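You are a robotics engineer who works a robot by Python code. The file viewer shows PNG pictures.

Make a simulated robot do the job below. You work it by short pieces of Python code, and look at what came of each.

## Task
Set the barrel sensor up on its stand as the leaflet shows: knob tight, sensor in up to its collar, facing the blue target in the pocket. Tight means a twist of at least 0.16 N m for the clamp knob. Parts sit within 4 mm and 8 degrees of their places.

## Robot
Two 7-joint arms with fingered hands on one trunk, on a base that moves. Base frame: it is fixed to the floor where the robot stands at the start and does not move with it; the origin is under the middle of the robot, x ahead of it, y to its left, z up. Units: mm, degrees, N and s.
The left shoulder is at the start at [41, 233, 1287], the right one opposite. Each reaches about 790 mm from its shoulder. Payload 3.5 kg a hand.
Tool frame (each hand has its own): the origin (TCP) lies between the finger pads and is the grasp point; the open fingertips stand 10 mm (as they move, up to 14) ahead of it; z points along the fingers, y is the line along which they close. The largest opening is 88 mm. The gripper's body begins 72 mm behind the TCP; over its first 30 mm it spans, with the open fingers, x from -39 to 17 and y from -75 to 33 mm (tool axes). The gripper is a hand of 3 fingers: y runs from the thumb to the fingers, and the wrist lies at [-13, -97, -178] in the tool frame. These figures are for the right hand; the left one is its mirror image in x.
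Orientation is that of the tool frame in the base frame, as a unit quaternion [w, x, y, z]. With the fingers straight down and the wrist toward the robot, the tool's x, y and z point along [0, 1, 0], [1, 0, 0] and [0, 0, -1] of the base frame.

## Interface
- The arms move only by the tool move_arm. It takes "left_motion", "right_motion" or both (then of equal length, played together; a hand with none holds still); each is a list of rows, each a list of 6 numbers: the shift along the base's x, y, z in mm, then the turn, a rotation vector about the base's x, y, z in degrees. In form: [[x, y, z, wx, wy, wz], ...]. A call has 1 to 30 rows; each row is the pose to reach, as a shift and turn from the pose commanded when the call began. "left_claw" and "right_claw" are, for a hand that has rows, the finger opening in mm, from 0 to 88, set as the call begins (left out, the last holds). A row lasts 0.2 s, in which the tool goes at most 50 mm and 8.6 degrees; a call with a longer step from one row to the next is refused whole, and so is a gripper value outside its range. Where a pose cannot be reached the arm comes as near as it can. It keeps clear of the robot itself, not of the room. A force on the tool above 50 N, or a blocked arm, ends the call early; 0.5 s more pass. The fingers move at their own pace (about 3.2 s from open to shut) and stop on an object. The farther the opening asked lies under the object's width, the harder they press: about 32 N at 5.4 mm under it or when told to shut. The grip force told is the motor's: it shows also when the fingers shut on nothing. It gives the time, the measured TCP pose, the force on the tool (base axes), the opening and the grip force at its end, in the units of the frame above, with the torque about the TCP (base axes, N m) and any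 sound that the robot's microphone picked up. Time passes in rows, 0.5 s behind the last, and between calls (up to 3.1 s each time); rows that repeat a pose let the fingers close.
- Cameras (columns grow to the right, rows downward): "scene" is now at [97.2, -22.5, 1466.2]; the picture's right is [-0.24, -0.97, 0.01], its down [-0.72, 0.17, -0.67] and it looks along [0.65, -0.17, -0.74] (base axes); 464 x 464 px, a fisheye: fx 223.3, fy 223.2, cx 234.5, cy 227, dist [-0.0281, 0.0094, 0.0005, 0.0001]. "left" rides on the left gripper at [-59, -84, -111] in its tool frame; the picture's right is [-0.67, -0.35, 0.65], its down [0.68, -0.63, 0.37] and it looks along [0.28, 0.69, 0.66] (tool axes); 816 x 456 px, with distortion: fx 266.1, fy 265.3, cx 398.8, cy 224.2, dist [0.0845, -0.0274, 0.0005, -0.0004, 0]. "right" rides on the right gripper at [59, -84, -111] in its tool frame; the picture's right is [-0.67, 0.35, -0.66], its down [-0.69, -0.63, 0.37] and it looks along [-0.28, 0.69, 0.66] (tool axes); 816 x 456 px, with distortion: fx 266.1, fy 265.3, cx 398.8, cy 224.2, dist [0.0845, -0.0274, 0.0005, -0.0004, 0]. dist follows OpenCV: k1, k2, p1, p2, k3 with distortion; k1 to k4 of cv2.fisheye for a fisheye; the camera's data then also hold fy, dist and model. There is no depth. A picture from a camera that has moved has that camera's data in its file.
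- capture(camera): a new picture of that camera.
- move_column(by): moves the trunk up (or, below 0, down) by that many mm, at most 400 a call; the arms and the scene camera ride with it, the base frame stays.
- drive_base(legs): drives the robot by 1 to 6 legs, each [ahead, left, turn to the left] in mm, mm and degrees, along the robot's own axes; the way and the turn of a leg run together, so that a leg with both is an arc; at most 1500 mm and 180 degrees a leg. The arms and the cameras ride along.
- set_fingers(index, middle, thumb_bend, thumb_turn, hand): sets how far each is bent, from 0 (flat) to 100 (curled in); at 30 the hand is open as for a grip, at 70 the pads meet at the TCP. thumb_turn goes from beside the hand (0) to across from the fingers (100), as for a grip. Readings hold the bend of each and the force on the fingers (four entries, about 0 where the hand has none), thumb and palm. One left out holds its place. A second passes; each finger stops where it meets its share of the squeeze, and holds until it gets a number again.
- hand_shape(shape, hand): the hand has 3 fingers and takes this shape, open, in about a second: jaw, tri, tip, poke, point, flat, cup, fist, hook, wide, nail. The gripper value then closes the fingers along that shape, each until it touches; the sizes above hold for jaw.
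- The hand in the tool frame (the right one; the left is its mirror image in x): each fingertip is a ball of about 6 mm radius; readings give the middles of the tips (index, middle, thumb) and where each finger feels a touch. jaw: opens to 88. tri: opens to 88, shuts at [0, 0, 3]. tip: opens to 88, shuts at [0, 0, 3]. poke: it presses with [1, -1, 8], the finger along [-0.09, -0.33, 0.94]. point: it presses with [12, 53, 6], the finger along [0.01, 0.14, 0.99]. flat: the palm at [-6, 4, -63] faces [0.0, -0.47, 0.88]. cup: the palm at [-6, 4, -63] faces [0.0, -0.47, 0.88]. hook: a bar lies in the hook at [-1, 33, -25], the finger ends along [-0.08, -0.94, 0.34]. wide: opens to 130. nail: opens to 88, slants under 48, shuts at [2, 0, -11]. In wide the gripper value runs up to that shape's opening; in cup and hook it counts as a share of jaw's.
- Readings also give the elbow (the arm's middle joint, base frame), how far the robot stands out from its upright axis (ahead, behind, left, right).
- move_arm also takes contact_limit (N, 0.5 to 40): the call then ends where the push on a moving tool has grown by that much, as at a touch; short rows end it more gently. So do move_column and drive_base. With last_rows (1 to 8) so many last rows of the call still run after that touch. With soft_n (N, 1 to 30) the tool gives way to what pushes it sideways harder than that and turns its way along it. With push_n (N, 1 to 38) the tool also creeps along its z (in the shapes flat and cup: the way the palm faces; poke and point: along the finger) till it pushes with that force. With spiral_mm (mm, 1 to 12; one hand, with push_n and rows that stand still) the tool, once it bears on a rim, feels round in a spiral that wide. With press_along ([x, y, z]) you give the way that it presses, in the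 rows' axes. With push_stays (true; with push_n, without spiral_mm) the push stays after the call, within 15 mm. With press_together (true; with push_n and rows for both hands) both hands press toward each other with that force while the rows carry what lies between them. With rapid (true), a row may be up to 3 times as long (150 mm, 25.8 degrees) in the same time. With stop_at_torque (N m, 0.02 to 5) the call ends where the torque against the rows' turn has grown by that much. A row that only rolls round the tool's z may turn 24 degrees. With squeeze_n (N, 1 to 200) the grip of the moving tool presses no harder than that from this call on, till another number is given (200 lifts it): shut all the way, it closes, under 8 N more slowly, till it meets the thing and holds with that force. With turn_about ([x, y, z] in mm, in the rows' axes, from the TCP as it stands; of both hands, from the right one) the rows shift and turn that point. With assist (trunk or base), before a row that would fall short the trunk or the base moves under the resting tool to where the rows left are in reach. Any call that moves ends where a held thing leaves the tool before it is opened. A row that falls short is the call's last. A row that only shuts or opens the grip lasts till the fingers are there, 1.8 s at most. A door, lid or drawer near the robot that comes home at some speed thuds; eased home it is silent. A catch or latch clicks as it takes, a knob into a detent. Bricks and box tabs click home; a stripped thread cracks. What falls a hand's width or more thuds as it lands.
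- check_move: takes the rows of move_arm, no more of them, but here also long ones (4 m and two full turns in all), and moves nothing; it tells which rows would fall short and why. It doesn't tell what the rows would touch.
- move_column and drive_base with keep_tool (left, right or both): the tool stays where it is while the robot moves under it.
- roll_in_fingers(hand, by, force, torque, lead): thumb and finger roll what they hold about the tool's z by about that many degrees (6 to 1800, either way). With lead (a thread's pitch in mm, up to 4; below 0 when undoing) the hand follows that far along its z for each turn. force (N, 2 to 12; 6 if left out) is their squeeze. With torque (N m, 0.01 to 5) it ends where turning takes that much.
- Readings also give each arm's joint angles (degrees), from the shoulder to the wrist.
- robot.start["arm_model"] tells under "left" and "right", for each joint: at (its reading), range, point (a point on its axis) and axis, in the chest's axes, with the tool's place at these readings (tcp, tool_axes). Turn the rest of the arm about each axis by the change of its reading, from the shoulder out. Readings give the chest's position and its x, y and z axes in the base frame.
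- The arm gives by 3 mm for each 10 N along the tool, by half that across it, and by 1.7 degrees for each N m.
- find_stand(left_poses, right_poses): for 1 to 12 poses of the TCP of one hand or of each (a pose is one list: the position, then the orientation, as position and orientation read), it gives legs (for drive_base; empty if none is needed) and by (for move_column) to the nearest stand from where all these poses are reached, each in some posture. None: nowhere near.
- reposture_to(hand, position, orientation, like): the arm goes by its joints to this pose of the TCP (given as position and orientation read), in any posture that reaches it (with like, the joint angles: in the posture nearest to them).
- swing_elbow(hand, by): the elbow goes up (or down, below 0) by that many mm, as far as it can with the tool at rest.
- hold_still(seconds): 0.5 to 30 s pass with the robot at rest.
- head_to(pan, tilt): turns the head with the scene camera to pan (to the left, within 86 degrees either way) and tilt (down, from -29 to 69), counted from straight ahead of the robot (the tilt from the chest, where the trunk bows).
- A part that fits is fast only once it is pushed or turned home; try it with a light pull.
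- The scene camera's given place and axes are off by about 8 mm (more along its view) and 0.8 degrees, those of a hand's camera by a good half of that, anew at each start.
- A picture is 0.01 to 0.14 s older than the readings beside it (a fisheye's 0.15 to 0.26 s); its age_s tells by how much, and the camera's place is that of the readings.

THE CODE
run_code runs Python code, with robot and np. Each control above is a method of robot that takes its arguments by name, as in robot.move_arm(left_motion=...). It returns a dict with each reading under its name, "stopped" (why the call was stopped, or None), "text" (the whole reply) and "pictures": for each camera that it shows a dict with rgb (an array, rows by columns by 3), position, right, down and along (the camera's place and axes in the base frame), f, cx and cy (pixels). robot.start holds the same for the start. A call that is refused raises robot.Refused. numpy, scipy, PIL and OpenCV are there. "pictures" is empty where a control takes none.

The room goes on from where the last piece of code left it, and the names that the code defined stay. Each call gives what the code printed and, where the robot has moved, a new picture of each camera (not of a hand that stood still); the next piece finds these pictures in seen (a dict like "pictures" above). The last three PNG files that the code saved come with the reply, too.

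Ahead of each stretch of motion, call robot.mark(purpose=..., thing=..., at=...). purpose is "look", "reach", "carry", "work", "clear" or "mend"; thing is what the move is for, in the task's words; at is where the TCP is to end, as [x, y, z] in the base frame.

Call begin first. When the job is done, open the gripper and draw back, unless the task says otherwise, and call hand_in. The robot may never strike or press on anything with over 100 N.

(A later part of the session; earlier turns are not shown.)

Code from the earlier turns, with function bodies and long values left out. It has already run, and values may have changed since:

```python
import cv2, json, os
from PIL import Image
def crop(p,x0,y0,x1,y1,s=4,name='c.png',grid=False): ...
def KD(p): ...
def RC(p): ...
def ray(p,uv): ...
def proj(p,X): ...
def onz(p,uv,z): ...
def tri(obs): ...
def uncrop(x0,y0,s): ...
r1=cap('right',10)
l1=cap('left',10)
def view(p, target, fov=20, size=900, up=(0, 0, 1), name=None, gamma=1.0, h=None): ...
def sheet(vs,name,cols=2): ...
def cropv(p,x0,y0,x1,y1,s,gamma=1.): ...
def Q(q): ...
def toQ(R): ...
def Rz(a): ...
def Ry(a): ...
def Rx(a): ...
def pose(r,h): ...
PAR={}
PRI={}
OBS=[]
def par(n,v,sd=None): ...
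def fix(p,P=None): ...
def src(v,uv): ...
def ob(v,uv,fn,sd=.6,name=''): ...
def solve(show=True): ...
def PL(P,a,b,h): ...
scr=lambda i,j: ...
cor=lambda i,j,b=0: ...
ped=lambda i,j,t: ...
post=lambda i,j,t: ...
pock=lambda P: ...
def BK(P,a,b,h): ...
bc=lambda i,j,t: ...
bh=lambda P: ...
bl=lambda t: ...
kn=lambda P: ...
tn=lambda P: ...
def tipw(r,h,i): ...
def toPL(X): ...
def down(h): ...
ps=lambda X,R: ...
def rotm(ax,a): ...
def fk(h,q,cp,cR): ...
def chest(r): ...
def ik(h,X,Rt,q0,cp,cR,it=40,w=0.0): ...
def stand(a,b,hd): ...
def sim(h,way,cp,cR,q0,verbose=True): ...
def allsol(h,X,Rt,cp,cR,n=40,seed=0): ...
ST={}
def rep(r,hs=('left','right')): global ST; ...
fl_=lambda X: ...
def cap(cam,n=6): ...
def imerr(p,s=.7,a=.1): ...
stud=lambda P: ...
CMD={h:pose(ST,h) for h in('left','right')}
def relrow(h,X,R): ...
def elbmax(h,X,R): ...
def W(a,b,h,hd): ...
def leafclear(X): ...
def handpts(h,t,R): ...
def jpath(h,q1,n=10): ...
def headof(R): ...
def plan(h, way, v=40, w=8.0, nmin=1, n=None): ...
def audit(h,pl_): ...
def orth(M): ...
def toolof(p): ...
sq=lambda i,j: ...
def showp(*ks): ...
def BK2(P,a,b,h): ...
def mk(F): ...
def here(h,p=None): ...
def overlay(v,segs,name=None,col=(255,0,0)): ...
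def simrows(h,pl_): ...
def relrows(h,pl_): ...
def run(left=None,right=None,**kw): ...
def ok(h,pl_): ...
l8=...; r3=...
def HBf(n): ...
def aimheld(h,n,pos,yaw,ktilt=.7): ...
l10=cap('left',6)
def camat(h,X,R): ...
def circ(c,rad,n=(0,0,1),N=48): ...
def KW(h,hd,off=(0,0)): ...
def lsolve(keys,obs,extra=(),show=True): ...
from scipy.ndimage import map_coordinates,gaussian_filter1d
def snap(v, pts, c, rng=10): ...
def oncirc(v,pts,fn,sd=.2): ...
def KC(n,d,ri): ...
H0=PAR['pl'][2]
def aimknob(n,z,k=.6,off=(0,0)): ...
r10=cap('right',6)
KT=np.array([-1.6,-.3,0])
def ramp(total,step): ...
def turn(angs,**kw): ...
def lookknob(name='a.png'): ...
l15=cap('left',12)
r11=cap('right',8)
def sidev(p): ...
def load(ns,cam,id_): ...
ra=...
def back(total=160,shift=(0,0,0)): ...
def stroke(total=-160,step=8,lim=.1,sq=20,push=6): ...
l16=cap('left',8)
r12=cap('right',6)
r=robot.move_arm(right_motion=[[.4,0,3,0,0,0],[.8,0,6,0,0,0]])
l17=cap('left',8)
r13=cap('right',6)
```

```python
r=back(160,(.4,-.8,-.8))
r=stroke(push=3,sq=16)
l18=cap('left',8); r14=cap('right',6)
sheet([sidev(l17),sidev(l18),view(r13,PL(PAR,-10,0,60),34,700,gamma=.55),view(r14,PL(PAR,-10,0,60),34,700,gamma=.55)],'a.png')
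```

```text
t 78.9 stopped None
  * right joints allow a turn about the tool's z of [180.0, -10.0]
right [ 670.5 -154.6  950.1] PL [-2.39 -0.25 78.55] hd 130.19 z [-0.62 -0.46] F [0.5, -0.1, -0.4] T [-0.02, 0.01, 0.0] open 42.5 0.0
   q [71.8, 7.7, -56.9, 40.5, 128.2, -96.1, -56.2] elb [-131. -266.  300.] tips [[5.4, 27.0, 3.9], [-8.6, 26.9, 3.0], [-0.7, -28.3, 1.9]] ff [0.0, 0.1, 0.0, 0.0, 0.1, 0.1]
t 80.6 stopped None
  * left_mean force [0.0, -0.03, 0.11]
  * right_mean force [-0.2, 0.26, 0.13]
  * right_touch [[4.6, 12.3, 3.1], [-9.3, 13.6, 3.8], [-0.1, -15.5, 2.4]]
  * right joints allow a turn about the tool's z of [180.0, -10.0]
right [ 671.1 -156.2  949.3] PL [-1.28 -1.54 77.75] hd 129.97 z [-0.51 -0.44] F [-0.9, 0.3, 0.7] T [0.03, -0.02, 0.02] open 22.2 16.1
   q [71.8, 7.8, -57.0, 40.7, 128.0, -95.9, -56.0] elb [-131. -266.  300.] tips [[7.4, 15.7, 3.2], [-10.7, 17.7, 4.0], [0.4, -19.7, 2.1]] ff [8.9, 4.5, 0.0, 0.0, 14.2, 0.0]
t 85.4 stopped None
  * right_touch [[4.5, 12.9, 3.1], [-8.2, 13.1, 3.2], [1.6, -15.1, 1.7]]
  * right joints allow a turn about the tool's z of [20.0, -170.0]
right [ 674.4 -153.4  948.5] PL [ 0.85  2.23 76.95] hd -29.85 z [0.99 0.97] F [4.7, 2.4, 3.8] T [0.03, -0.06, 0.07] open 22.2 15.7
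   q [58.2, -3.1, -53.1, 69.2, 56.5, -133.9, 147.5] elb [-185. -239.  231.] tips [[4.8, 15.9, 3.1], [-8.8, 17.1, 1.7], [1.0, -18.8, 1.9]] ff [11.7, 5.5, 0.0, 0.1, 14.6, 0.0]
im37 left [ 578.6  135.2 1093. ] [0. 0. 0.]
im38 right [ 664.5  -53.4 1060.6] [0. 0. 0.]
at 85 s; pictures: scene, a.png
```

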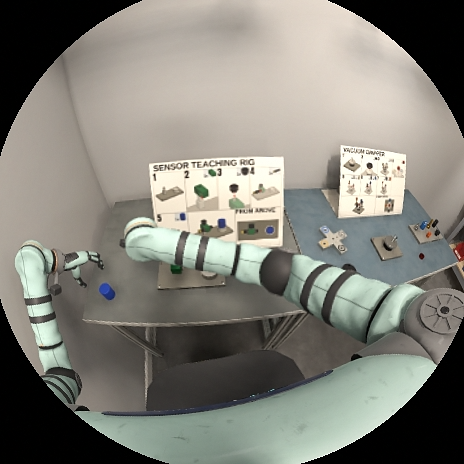

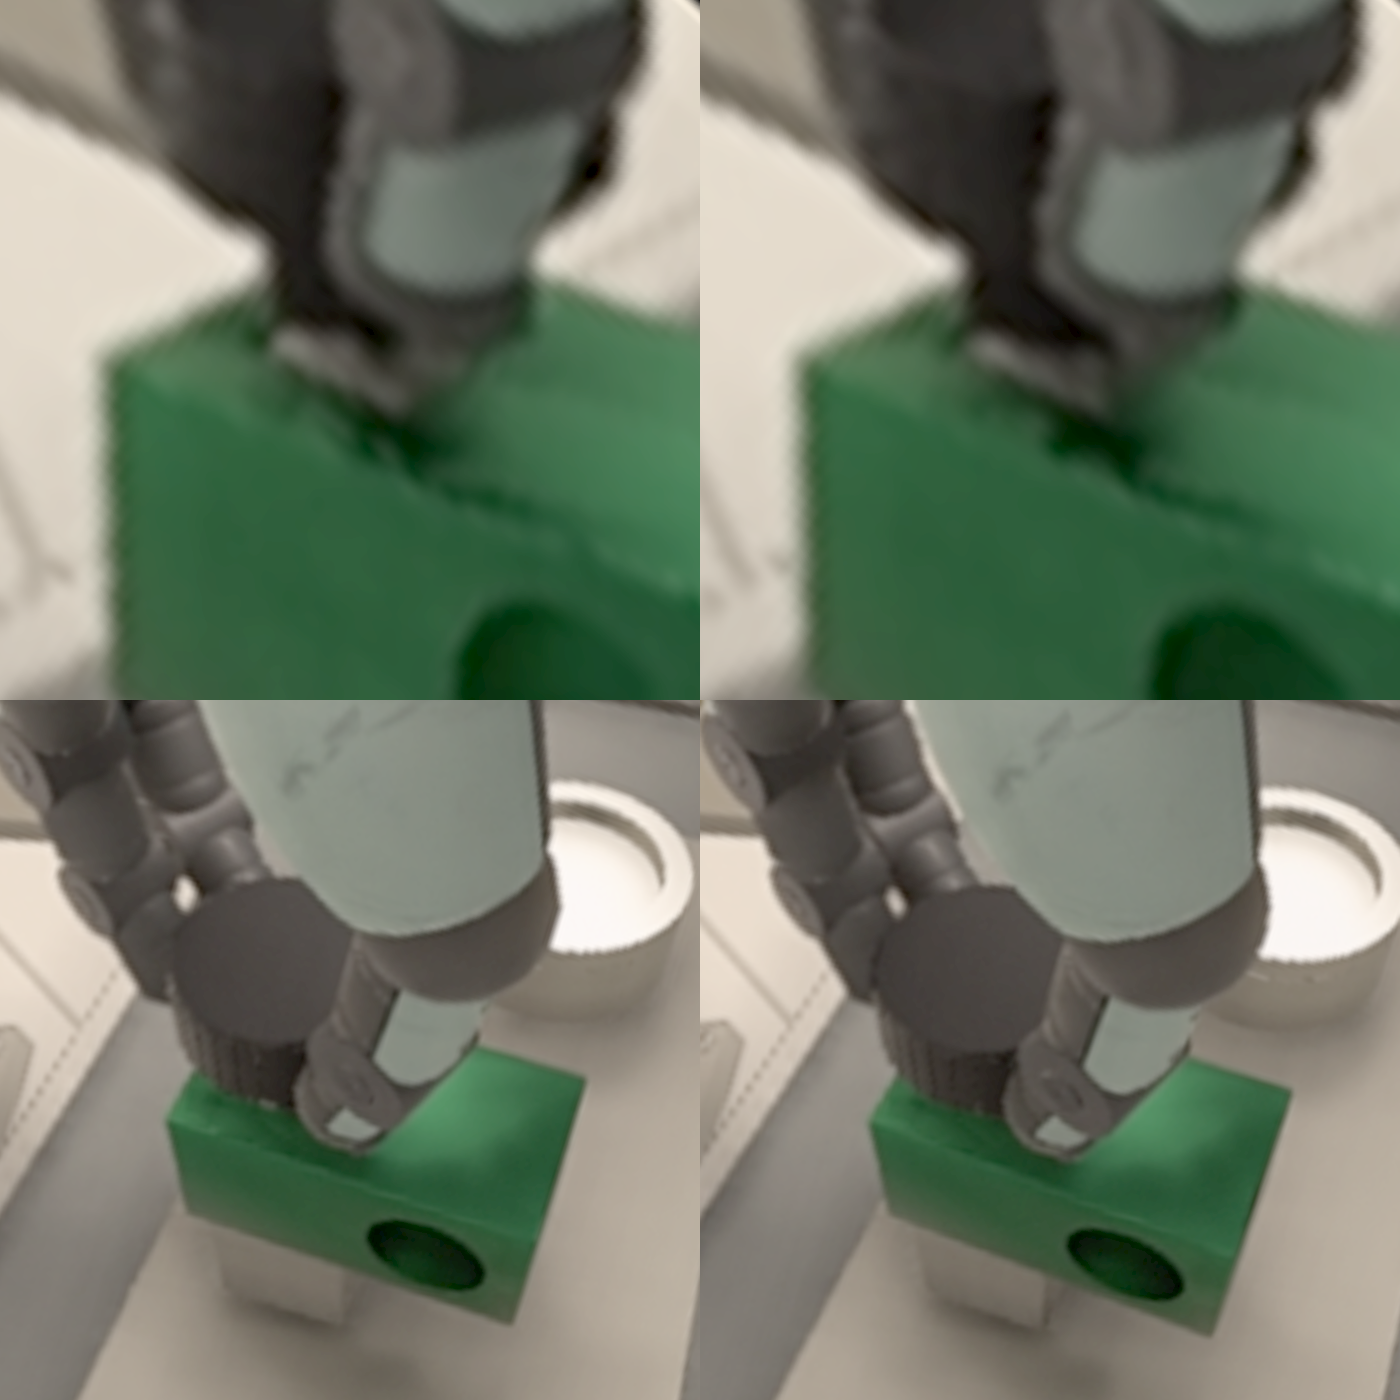

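```python
def edgepts(p,segs,rng=3.5,minmag=3):
    # strongest edge across each projected sample; segs: list of (fn(P)->X, fn(P)->X a little further along)
    im=p['rgb'].astype(float);im=255*(im/255)**.6;f=fix(p);out=[]
    for f0,f1 in segs:
        a,b=proj(f,f0(PAR)),proj(f,f1(PAR));t=(b-a)/np.linalg.norm(b-a);n=np.array([-t[1],t[0]]);s=np.arange(-rng-2,rng+2.01,.1)
        if not(5<a[0]<810 and 5<a[1]<450): continue
        prof=np.mean([[map_coordinates(im[...,k],[a[1]+s*n[1]+o*t[1],a[0]+s*n[0]+o*t[0]],order=1) for k in range(3)] for o in(-1.5,-.5,.5,1.5)],0)
        g=np.linalg.norm(gaussian_filter1d(prof,7,axis=1,order=1),axis=0)*10;g[np.abs(s)>rng]=0;i=g.argmax()
        if g[i]>minmag and abs(s[i])<rng-.15: out.append((f0,a+s[i]*n,n))
    return out
def lineS(fa,fb,s0=.08,s1=.92,n=10): return [((lambda P,s=s:fa(P)*(1-s)+fb(P)*s),(lambda P,s=s+.01:fa(P)*(1-s)+fb(P)*s)) for s in np.linspace(s0,s1,n)]
def eres(p,E,sd=.35):
    U=np.array([e[1] for e in E]);N=np.array([e[2] for e in E])
    return lambda P:((proj(fix(p,P),np.array([e[0](P) for e in E]))-U)*N).sum(1)/sd
def knobh(p,h0=80):
    imerr(p,1.5,.2);par('kh',h0,5);par('hb4',PAR['hb3'],[.3,.3,.01,.2,.2,3]);b,_,_=mk(HBf('hb4'))
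    c=toPL(p['position']);az=np.degrees(np.arctan2(c[1],c[0]))
    def cs(dh,angs): return [tuple((lambda P,a=a_:PL(P,15*np.cos(np.radians(a)),15*np.sin(np.radians(a)),P['kh'][0]-dh)) for a_ in(az+a,az+a+1)) for a in angs]
    segs=cs(0,np.r_[np.arange(-70,10,8),np.arange(-185,-110,8)])+cs(12.2,np.arange(-65,-25,8))+lineS(b(-1,-1,0),b(1,-1,0))+lineS(b(-1,-1,0),b(-1,-1,1),n=6)+lineS(b(1,-1,0),b(1,1,0),.1,.6,4)+lineS(b(1,1,1),b(-1,1,1),.04,.25,5)+lineS(b(-1,-1,1),b(-1,1,1),.05,.25,3)+lineS(cor(0,2),cor(1,2))+lineS(cor(1,2),cor(1,3))+lineS(cor(0,2),cor(0,3),.03,.25,5)
    for rng in(4,2.5):
        E=edgepts(p,segs,rng);lsolve([p['id'],'kh','hb4'],[],[eres(p,E)],False)
    print(p['id'],'knob top',PAR['kh'],'blk',PAR['hb4'],'cam',PAR[p['id']],len(E),np.median(np.abs(eres(p,E)(PAR))).round(2))
for p_ in (ra,r11,r12,r13,r14): knobh(p_)
print('seated at',PAR['hb3'][2]+PAR['bd'][3]+PAR['knob'][2])
```

```text
im25 knob top [84.3] blk [  0.13  -0.09  30.9   -0.14  -0.43 177.67] cam [-2.95  0.24  1.59 -0.14 -0.08  0.21] 76 0.34
im32 knob top [83.7] blk [  0.01  -0.04  30.9   -0.15  -0.44 177.73] cam [-2.36 -0.36 -0.41 -0.12 -0.07  0.53] 75 0.42
im34 knob top [83.06] blk [  0.02  -0.04  30.9   -0.11  -0.44 177.72] cam [-0.9   0.66  0.68 -0.15 -0.13  0.04] 75 0.32
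im36 knob top [82.92] blk [ -0.14  -0.2   30.9   -0.08  -0.49 177.69] cam [-2.04  0.26  0.65  0.21 -0.32 -0.06] 66 0.27
im38 knob top [82.75] blk [ -0.01  -0.09  30.9   -0.14  -0.47 177.82] cam [-2.16  0.5   0.43 -0.2  -0.15  0.73] 74 0.45
seated at 77.44258191987619
at 85 s; pictures: none, as the robot has not moved
```

```python
def brief(r): 
    t,R=pose(r,'right');print('  t',r['t'],toPL(t),'hd %.1f'%(headof(R)-H0),'F',r['right_force'],'T',r['right_torque'],r['right_opening'],r['right_grip_force'],'q7',r['right_joint angles'][6],r['stopped'],[ (k,r[k]) for k in r if 'sound' in k or 'heard' in k or 'short' in k])
def cycle(dz=1.2,step=10,total=165,first=None):
    global ST
    R=pose(ST,'right')[1]; sh=[0,0,dz]
    r=robot.move_arm(right_motion=[sh+[0,0,0]]*4+[sh+[0,0,float(a)] for a in ramp(first or total,18)],turn_about=fl_(R@KT),right_claw=42); ST=r; brief(r)
    if r['stopped']: return r
    KT[:]=[-2.3,-.5,0]
    r=robot.move_arm(right_motion=[[0,0,0,0,0,0]],right_claw=0,squeeze_n=16); ST=r
    R=pose(ST,'right')[1]
    r=robot.move_arm(right_motion=[[0,0,0,0,0,float(a)] for a in ramp(-total,step)],turn_about=fl_(R@KT),push_n=3,stop_at_torque=.1); ST=r; brief(r)
    return r
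for i in range(3):
    r=cycle(first=160 if i==0 else None)
    if r['stopped'] or abs(r['right_torque'][2])>.1: break
l19=cap('left',8); r15=cap('right',6)
sheet([sidev(l18),sidev(l19),view(r14,PL(PAR,-10,0,60),34,700,gamma=.55),view(r15,PL(PAR,-10,0,60),34,700,gamma=.55)],'a.png')
if not r['stopped']: knobh(r15)
```

```text
t 88.7 [-1.97  0.34 76.95] hd 130.2 F [-0.6, 0.5, -0.3] T [-0.01, -0.01, -0.01] 42.0 0.1 q7 -56.9 None []
  t 94.5 [ 2.4   3.23 74.15] hd -34.9 F [2.4, 3.5, 3.3] T [0.03, 0.02, 0.05] 22.0 16.0 q7 153.6 None []
  t 98.3 [-1.48 -0.12 74.45] hd 130.0 F [-0.7, 0.4, -0.7] T [0.01, 0.0, 0.02] 42.0 0.0 q7 -57.3 None []
  t 104.0 [ 1.34  2.63 73.15] hd -35.0 F [1.3, 2.2, 4.0] T [-0.01, -0.02, 0.03] 21.1 16.0 q7 153.6 None []
  t 107.4 [-2.21 -1.03 72.25] hd 130.2 F [-0.3, 0.2, -0.6] T [-0.01, -0.01, 0.0] 41.0 0.1 q7 -58.1 None []
  t 112.8 [ 0.31  3.42 67.25] hd -34.7 F [0.7, 4.0, 3.9] T [0.04, 0.1, 0.07] 21.5 16.0 q7 153.3 None []
im39 left [ 577.7  136.  1092.3] [0. 0. 0.]
im40 right [ 673.7  -52.3 1049.9] [0. 0. 0.]
im40 knob top [80.76] blk [ -0.14   0.16  30.9   -0.14  -0.12 177.37] cam [-0.56  0.22  1.27 -0.13  0.02  0.53] 72 0.45
at 113 s; pictures: scene, right, a.png
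```

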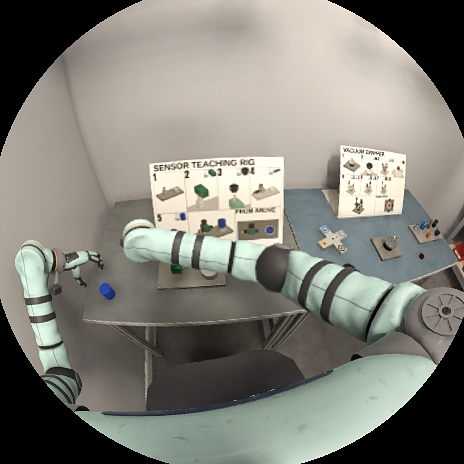

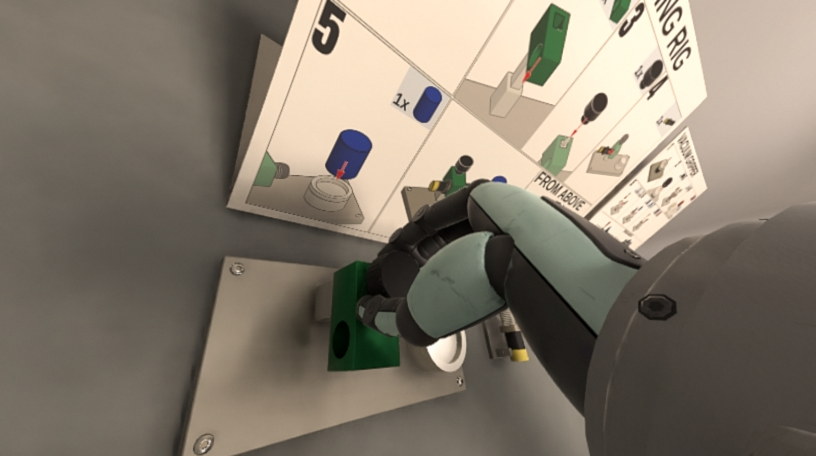

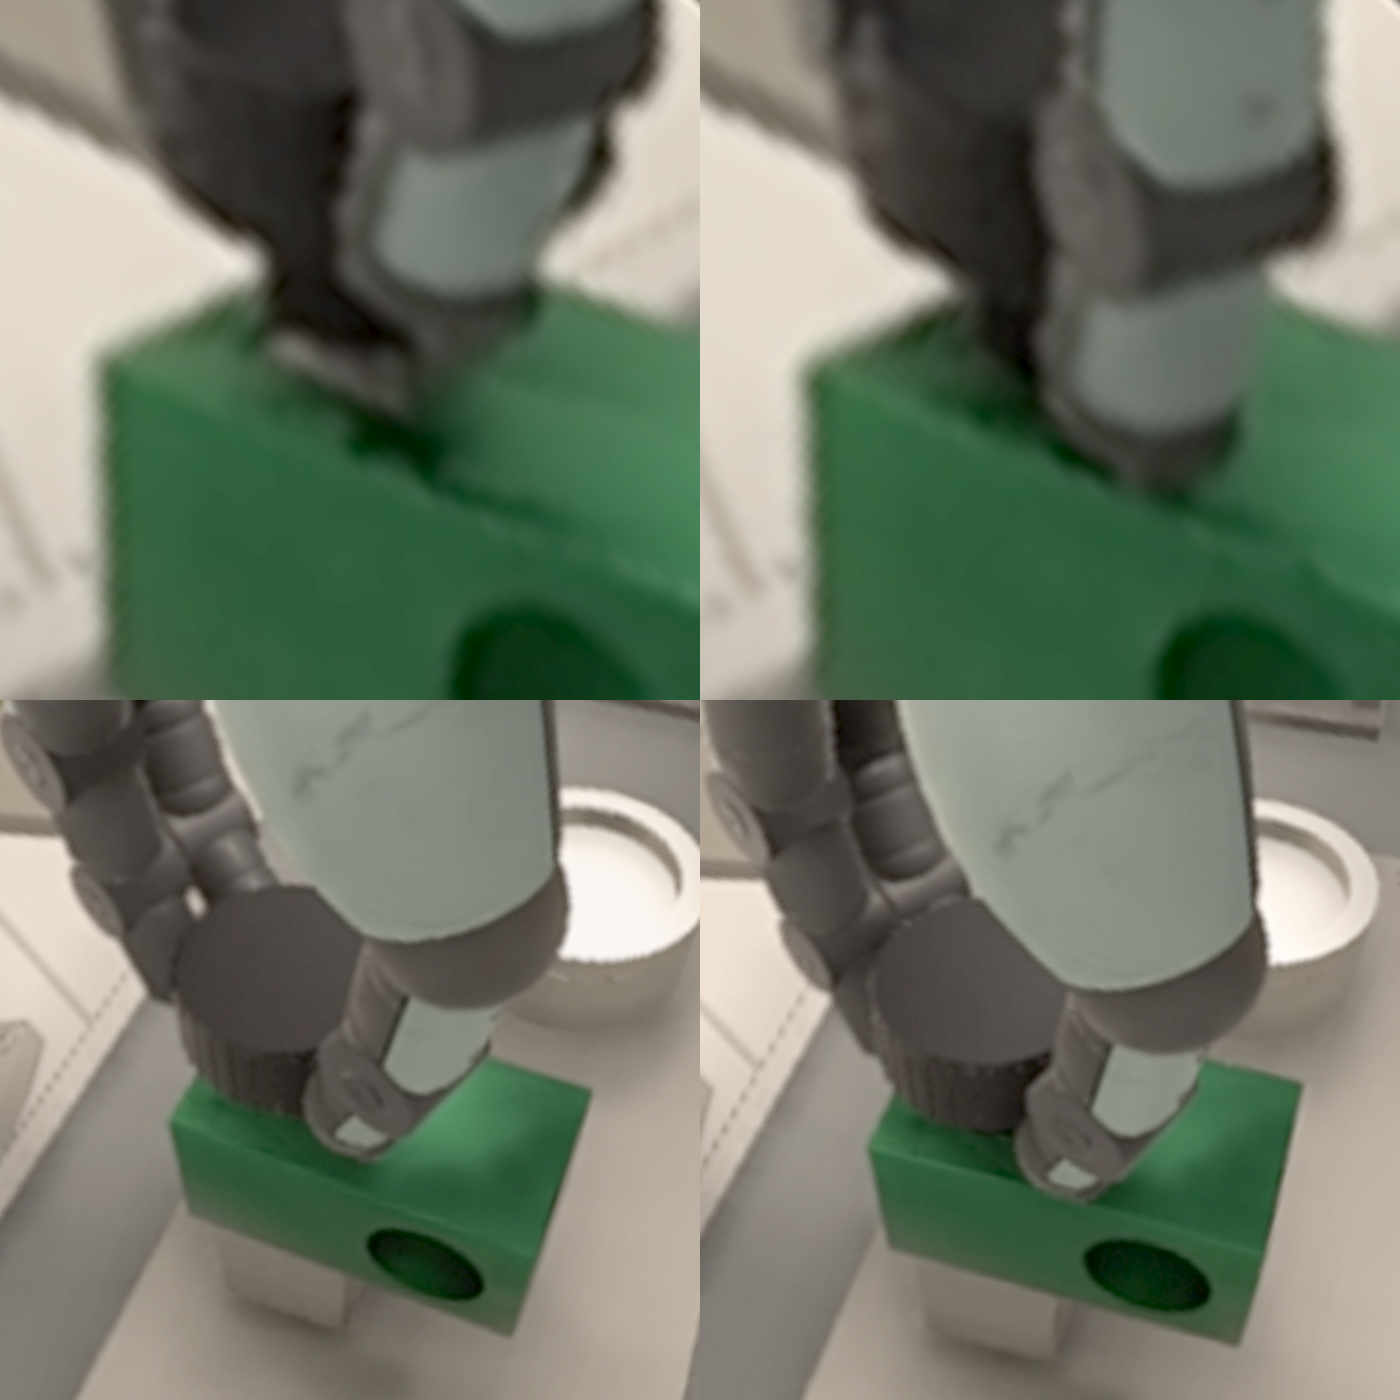

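```python
def cycle(dz=-.6,step=10,total=165,dxy=(0,0),newKT=None):
    global ST
    R=pose(ST,'right')[1]; sh=[dxy[0],dxy[1],dz]
    pre=[[0,0,dz*f,0,0,0] for f in(.2,.25,.5)]+[sh+[0,0,0]] if dz>2 else [sh+[0,0,0]]*4
    r=robot.move_arm(right_motion=pre+[sh+[0,0,float(a)] for a in ramp(total,18)],turn_about=fl_(R@KT),right_claw=42); ST=r; brief(r)
    if r['stopped']: return r
    if newKT is not None: KT[:]=newKT
    r=robot.move_arm(right_motion=[[0,0,0,0,0,0]],right_claw=0,squeeze_n=16); ST=r
    R=pose(ST,'right')[1]
    r=robot.move_arm(right_motion=[[0,0,0,0,0,float(a)] for a in ramp(-total,step)],turn_about=fl_(R@KT),stop_at_torque=.11); ST=r; brief(r)
    return r
r=cycle(dz=10,step=8,newKT=[-2.4,0,0])
if not(r['stopped'] or abs(r['right_torque'][2])>.1): r=cycle(step=8)
l20=cap('left',8); r16=cap('right',6)
sheet([sidev(l19),sidev(l20),view(r15,PL(PAR,-10,0,60),34,700,gamma=.55),view(r16,PL(PAR,-10,0,60),34,700,gamma=.55)],'a.png')
if not r['stopped']: knobh(r16)
```

```text
t 116.2 [-2.41 -0.78 76.65] hd 130.3 F [0.0, -0.3, -0.9] T [0.02, 0.02, -0.02] 42.0 0.1 q7 -57.4 None []
  t 122.8 [ 2.5   4.12 75.65] hd -35.1 F [2.6, 4.8, 0.2] T [0.03, -0.02, 0.02] 21.0 16.5 q7 160.1 None []
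  t 127.7 [-1.59 -0.69 74.95] hd 130.1 F [0.2, 0.1, -0.4] T [0.02, 0.0, -0.01] 41.3 0.0 q7 -58.3 None []
  t 133.6 [ 0.05  4.39 73.65] hd -2.3 F [1.5, 2.4, 0.4] T [0.01, -0.01, 0.15] 19.4 16.3 q7 128.4 stopped in row 19 (right hand): the torque grew by the amount asked; the commanded pose is now the measured one []
im41 left [ 578.4  135.7 1092.4] [0. 0. 0.]
im42 right [ 618.9  -66.4 1058.1] [0. 0. 0.]
at 134 s; pictures: scene, right, a.png
```

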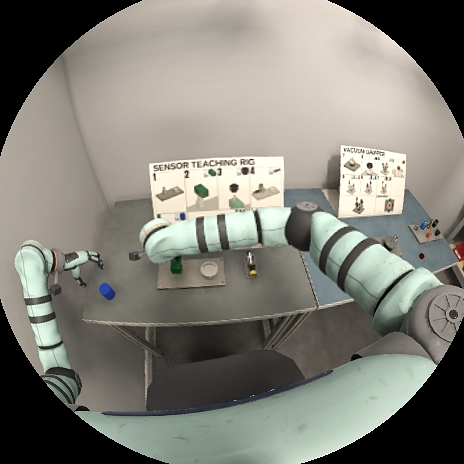

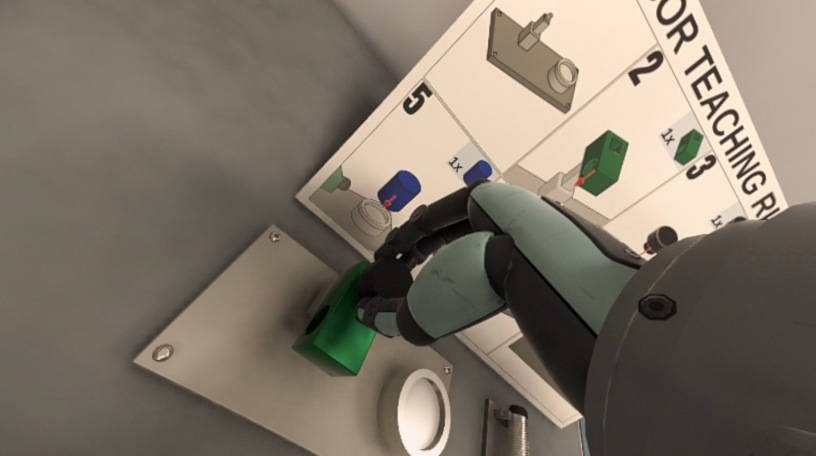

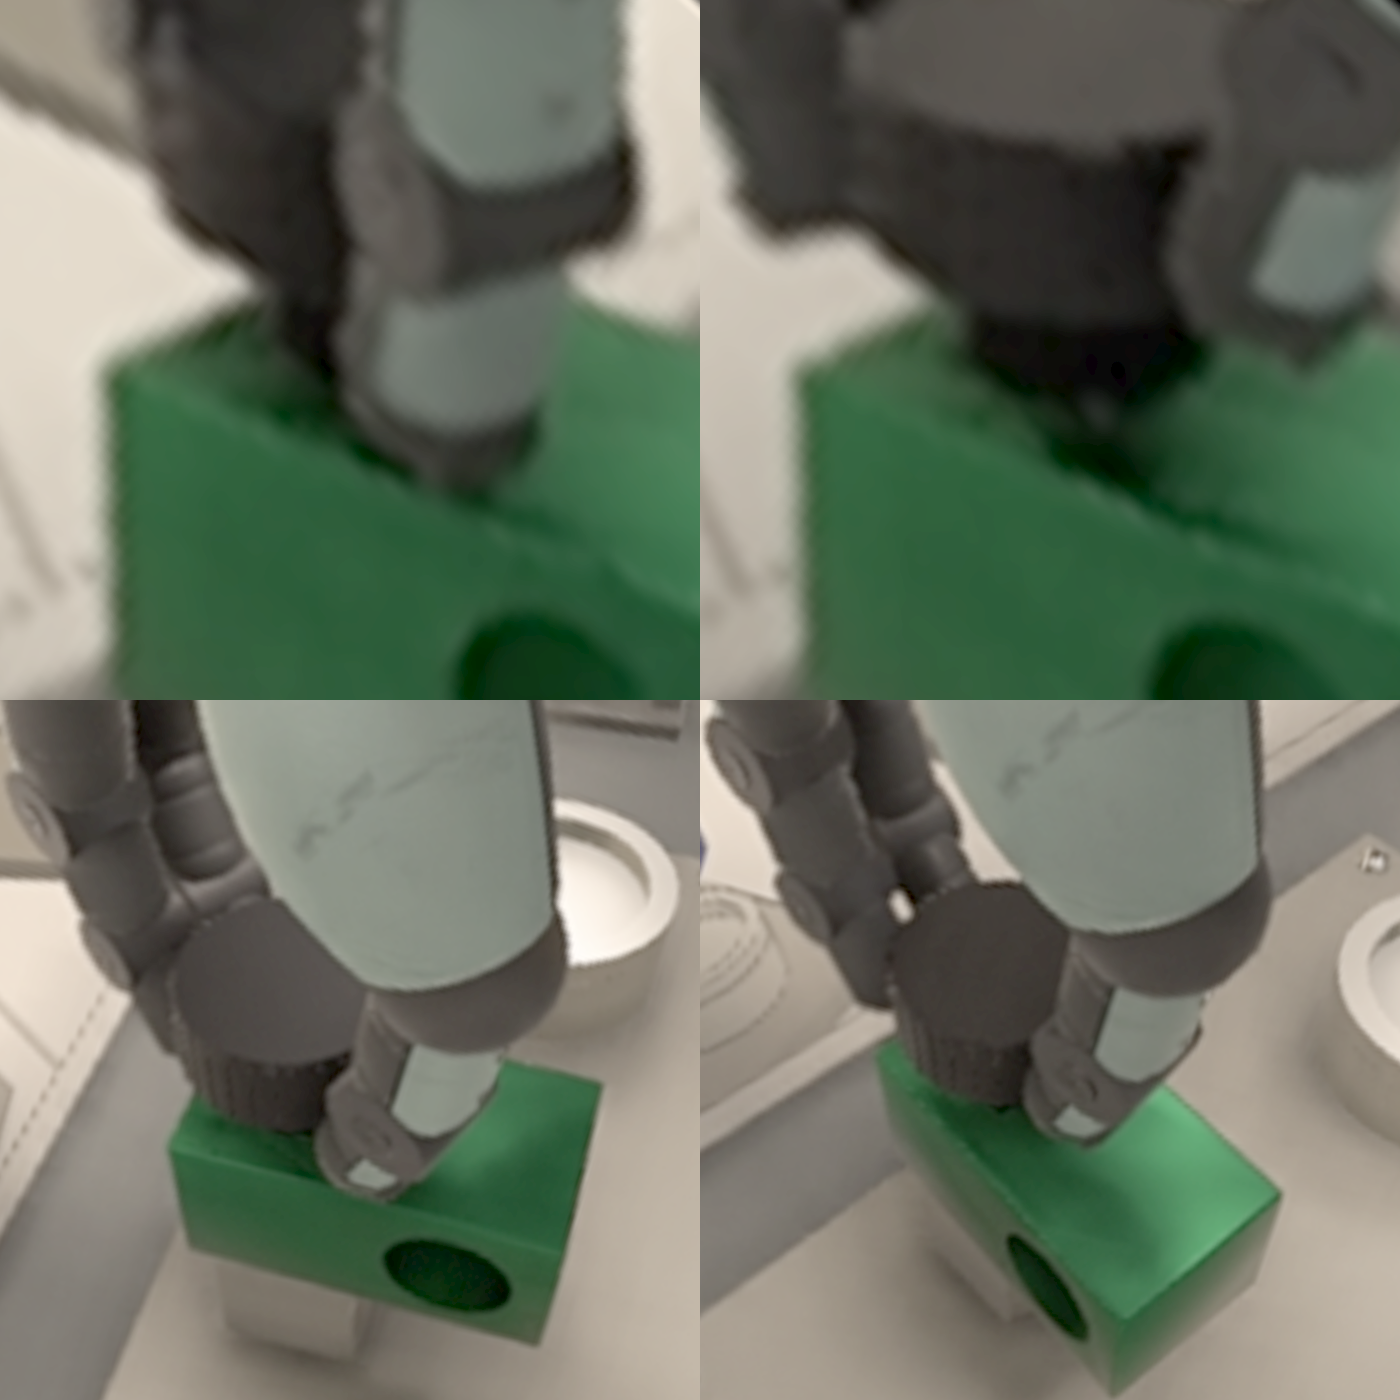

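```python
r=turn(-1.5*np.arange(0,17),stop_at_torque=.09,squeeze_n=26,right_claw=0)
print(r['text'][-600:])
```

```text
t 135.0 stopped stopped in row 6 (right hand): the torque grew by the amount asked; the commanded pose is now the measured one
  * right_touch [[0.8, 13.2, 3.5], [-9.8, 13.9, 2.5], [-0.2, -15.1, 1.6]]
  * right joints allow a turn about the tool's z of [40.0, -140.0]
  * stopped in row 6 (right hand) the torque grew by the amount asked; the commanded pose is now the measured one
right [ 676.5 -149.5  946.8] PL [ 1.47  6.62 75.25] hd -5.82 z [0.32 1.01] F [3.3, 3.1, -0.1] T [0.06, 0.04, 0.29] open 18.0 25.9
   q [71.7, 11.9, -76.5, 80.6, 66.0, -105.7, 131.9] elb [-130. -285.  294.] tips [[2.0, 15.3, 2.0], [-9.6, 16.6, 2.8], [1.0, -17.8, 2.5]] ff [22.6, 11.4, 0.0, 0.0, 23.6, 0.1]
, 2.5], [-0.2, -15.1, 1.6]]
right_joint angles: [71.7, 11.9, -76.5, 80.6, 66.0, -105.7, 131.9]
right_elbow: [452.3, -377.8, 1165.1]
right joints allow a turn about the tool's z of: [40.0, -140.0]
trunk travel left (down, up): [-339.0, 115.0]
robot x, y, heading: [187.9, -103.5, -13.0]
stands out: [535.0, 262.0, 443.0, 301.0]
chest position: [171.2, -98.9, 1263.3]
chest axes: [[0.974, -0.2231, -0.0397], [0.2232, 0.9748, -0.0018], [0.0391, -0.0071, 0.9992]]
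head pan, tilt: [-13.8, 45.6]
stopped in row 6 (right hand): the torque grew by the amount asked; the commanded pose is now the measured one
at 135 s; pictures: scene, right
```

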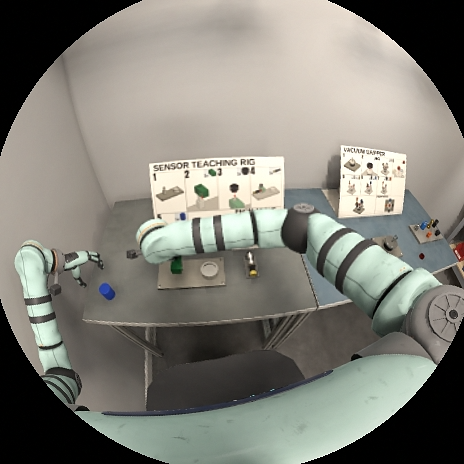

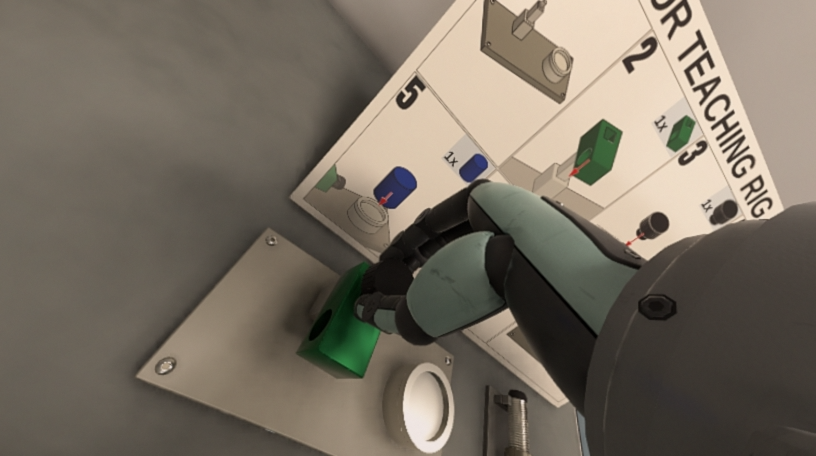

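```python
Sc=PL(PAR,-13,-223,10)
SV=[view(l8,Sc,22,900,h=600,gamma=.7),view(l10,Sc,24,900,h=600,gamma=.7),view(r3,Sc,17,900,h=600,gamma=.7,up=Rz(H0)[:,1]),view(r11,Sc,24,900,h=600,gamma=.7)]
sheet(SV,'a.png')
```

```text
at 135 s; pictures: a.png
```

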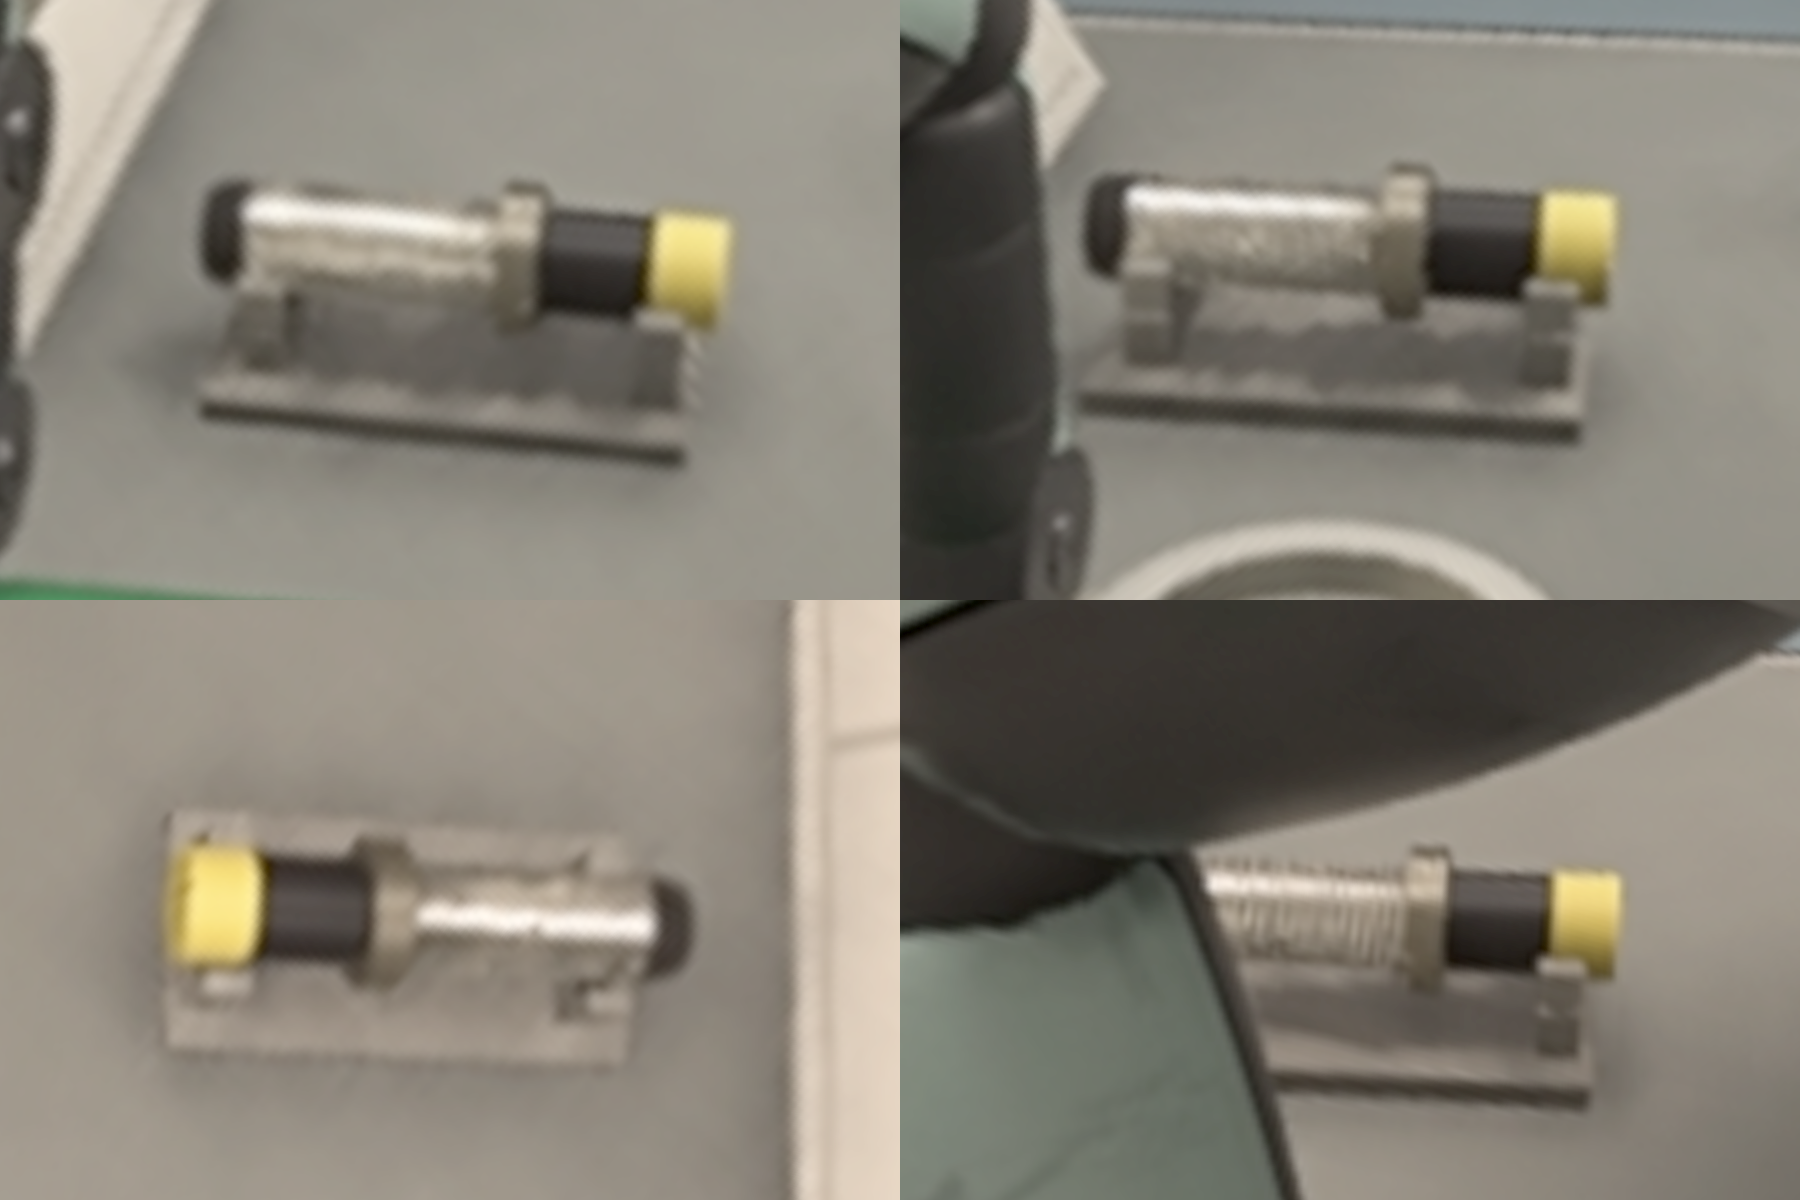

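```python
imerr(l10,1,.15)
par('sen',[-20,-222,14,-2.]);par('sd',[46,-7,-25,-37.])
SN=lambda P,s,b=0,h=0:PL(P,*(P['sen'][:3]+Rz(P['sen'][3])@np.array([s,b,h])))
sm=lambda i,j:(lambda P:SN(P,(np.r_[P['sd'],0][i]+np.r_[P['sd'],0][j])/2))
nose=lambda P:SN(P,P['sd'][0]-3.5)
n1=len(OBS)
for v,pp in zip(SV,[[(228,229),(520,256),(594,263),(689,271)],[(212,226),(506,241),(585,246),(677,249)],[(660,327),(387,311),(317,308),(219,305)],[None,(528,318),(599,321),(685,324)]]):
    for uv,f in zip(pp,[nose,sm(4,1),sm(1,2),sm(2,3)]):
        if uv: ob(v,uv,f,.5)
PRI['sd']=(PAR['sd'].copy(),np.array([5,.3,3,3]))
lsolve(['sen','sd',l10['id']],OBS[n1:])
here('right'); t,R=CMD['right']
Rs=down(H0+90+PAR['sen'][3]); Xs=SN(PAR,-15.5,0,3)
robot.mark(purpose='clear',thing='clamp knob',at=fl_(t+[0,0,32]))
r=run(right=[(t,R)]+[(t+[0,0,d],R) for d in(2,10,22,32)],right_claw=56)
pl_=plan('right',[W(-15,-100,108,45),(Xs+[0,0,50],Rs)],v=30); audit('right',pl_)
if ok('right',pl_+[(Xs,Rs),(Xs+[0,0,60],Rs),W(-70,-30,120,40),W(-27,85,110,0),W(-27,85,47,0),W(-27,30,47,0)]):
    robot.mark(purpose='reach',thing='barrel sensor',at=fl_(Xs))
    r=run(right=pl_,right_claw=88)
    r=robot.hand_shape(shape='tip',hand='right'); rep(r,['right'])
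    r17=cap('right',8);l21=cap('left',8); print(toPL(toolof(r17)[0]),toPL(CMD['right'][0]))
    v_r17=view(r17,Sc,38,1300,h=900,gamma=.7,name='a.png')
    v_l21=view(l21,PL(PAR,-15,10,55),26,1200,gamma=.6,h=1200,name='b.png')
```

```text
cost 9.7 n 44
  sen [ -18.6  -224.15   14.21    0.52] +- [0.41 0.4  0.36 0.58]
  sd [ 47.93  -7.   -24.52 -36.92] +- [0.56 0.3  0.98 0.98]
  im14 [-0.12 -0.11  0.11 -0.02  0.02 -0.01] +- [0.72 0.93 0.75 0.12 0.14 0.12]
miss right [-2.  -0.7  0.9] [-0.06  0.1  -0.47]
t 137.9 stopped None
  * right joints allow a turn about the tool's z of [40.0, -150.0]
right [ 674.5 -150.2  979.7] PL [ -0.16   5.27 108.15] hd -6.29 z [0.22 0.95] F [0.1, 0.3, 0.7] T [0.03, 0.02, 0.01] open 57.1 0.0
   q [74.0, 13.0, -73.7, 83.5, 71.1, -111.4, 133.9] elb [-122. -285.  309.] tips [[5.0, 33.6, 3.4], [-8.8, 33.8, 4.2], [0.1, -34.9, 3.2]] ff [0.0, 0.1, 0.0, 0.0, 0.0, 0.0]
13 rows; leaf 53.0 elbmax 
miss right [-2.34 -0.11  0.34] [ 0.47  0.03 -0.64]
t 141.3 stopped None
  * right joints allow a turn about the tool's z of [20.0, -220.0]
right [ 560.8 -353.9  939.1] PL [ -36.26 -225.21   67.55] hd 89.87 z [-0.03  0.47] F [0.7, 1.1, -0.3] T [-0.02, 0.03, 0.02] open 82.2 0.0
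   q [58.8, 63.0, -75.1, 102.6, 115.3, -47.8, -32.4] elb [-181. -545.  342.] tips [[5.4, 49.8, 2.1], [-10.4, 50.3, 3.0], [-0.7, -50.2, 1.0]] ff [0.1, 0.0, 0.0, 0.0, 0.1, 0.1]
t 142.2 stopped None
right [ 560.9 -353.7  939.2] PL [ -36.23 -224.98   67.65] hd 89.87 z [-0.03  0.47] F [-0.3, 0.2, 0.7] T [0.0, -0.01, 0.02] open 81.0 0.0
   q [58.8, 63.0, -75.1, 102.6, 115.3, -47.8, -32.3] elb [-181. -545.  342.] tips [[0.0, 48.5, 1.4], [-7.7, -2.7, -37.3], [-0.7, -50.2, 1.0]] ff [0.0, 0.0, 0.1, 0.0, 0.0, 0.0]
im43 right [ 477.4 -414.4 1049.2] [0. 0. 0.]
im44 left [ 576.7  135.2 1092.8] [0. 0. 0.]
[ -34.67 -226.31   67.05] [ -34.1  -224.29   67.21]
at 145 s; pictures: scene, right, a.png, b.png
```

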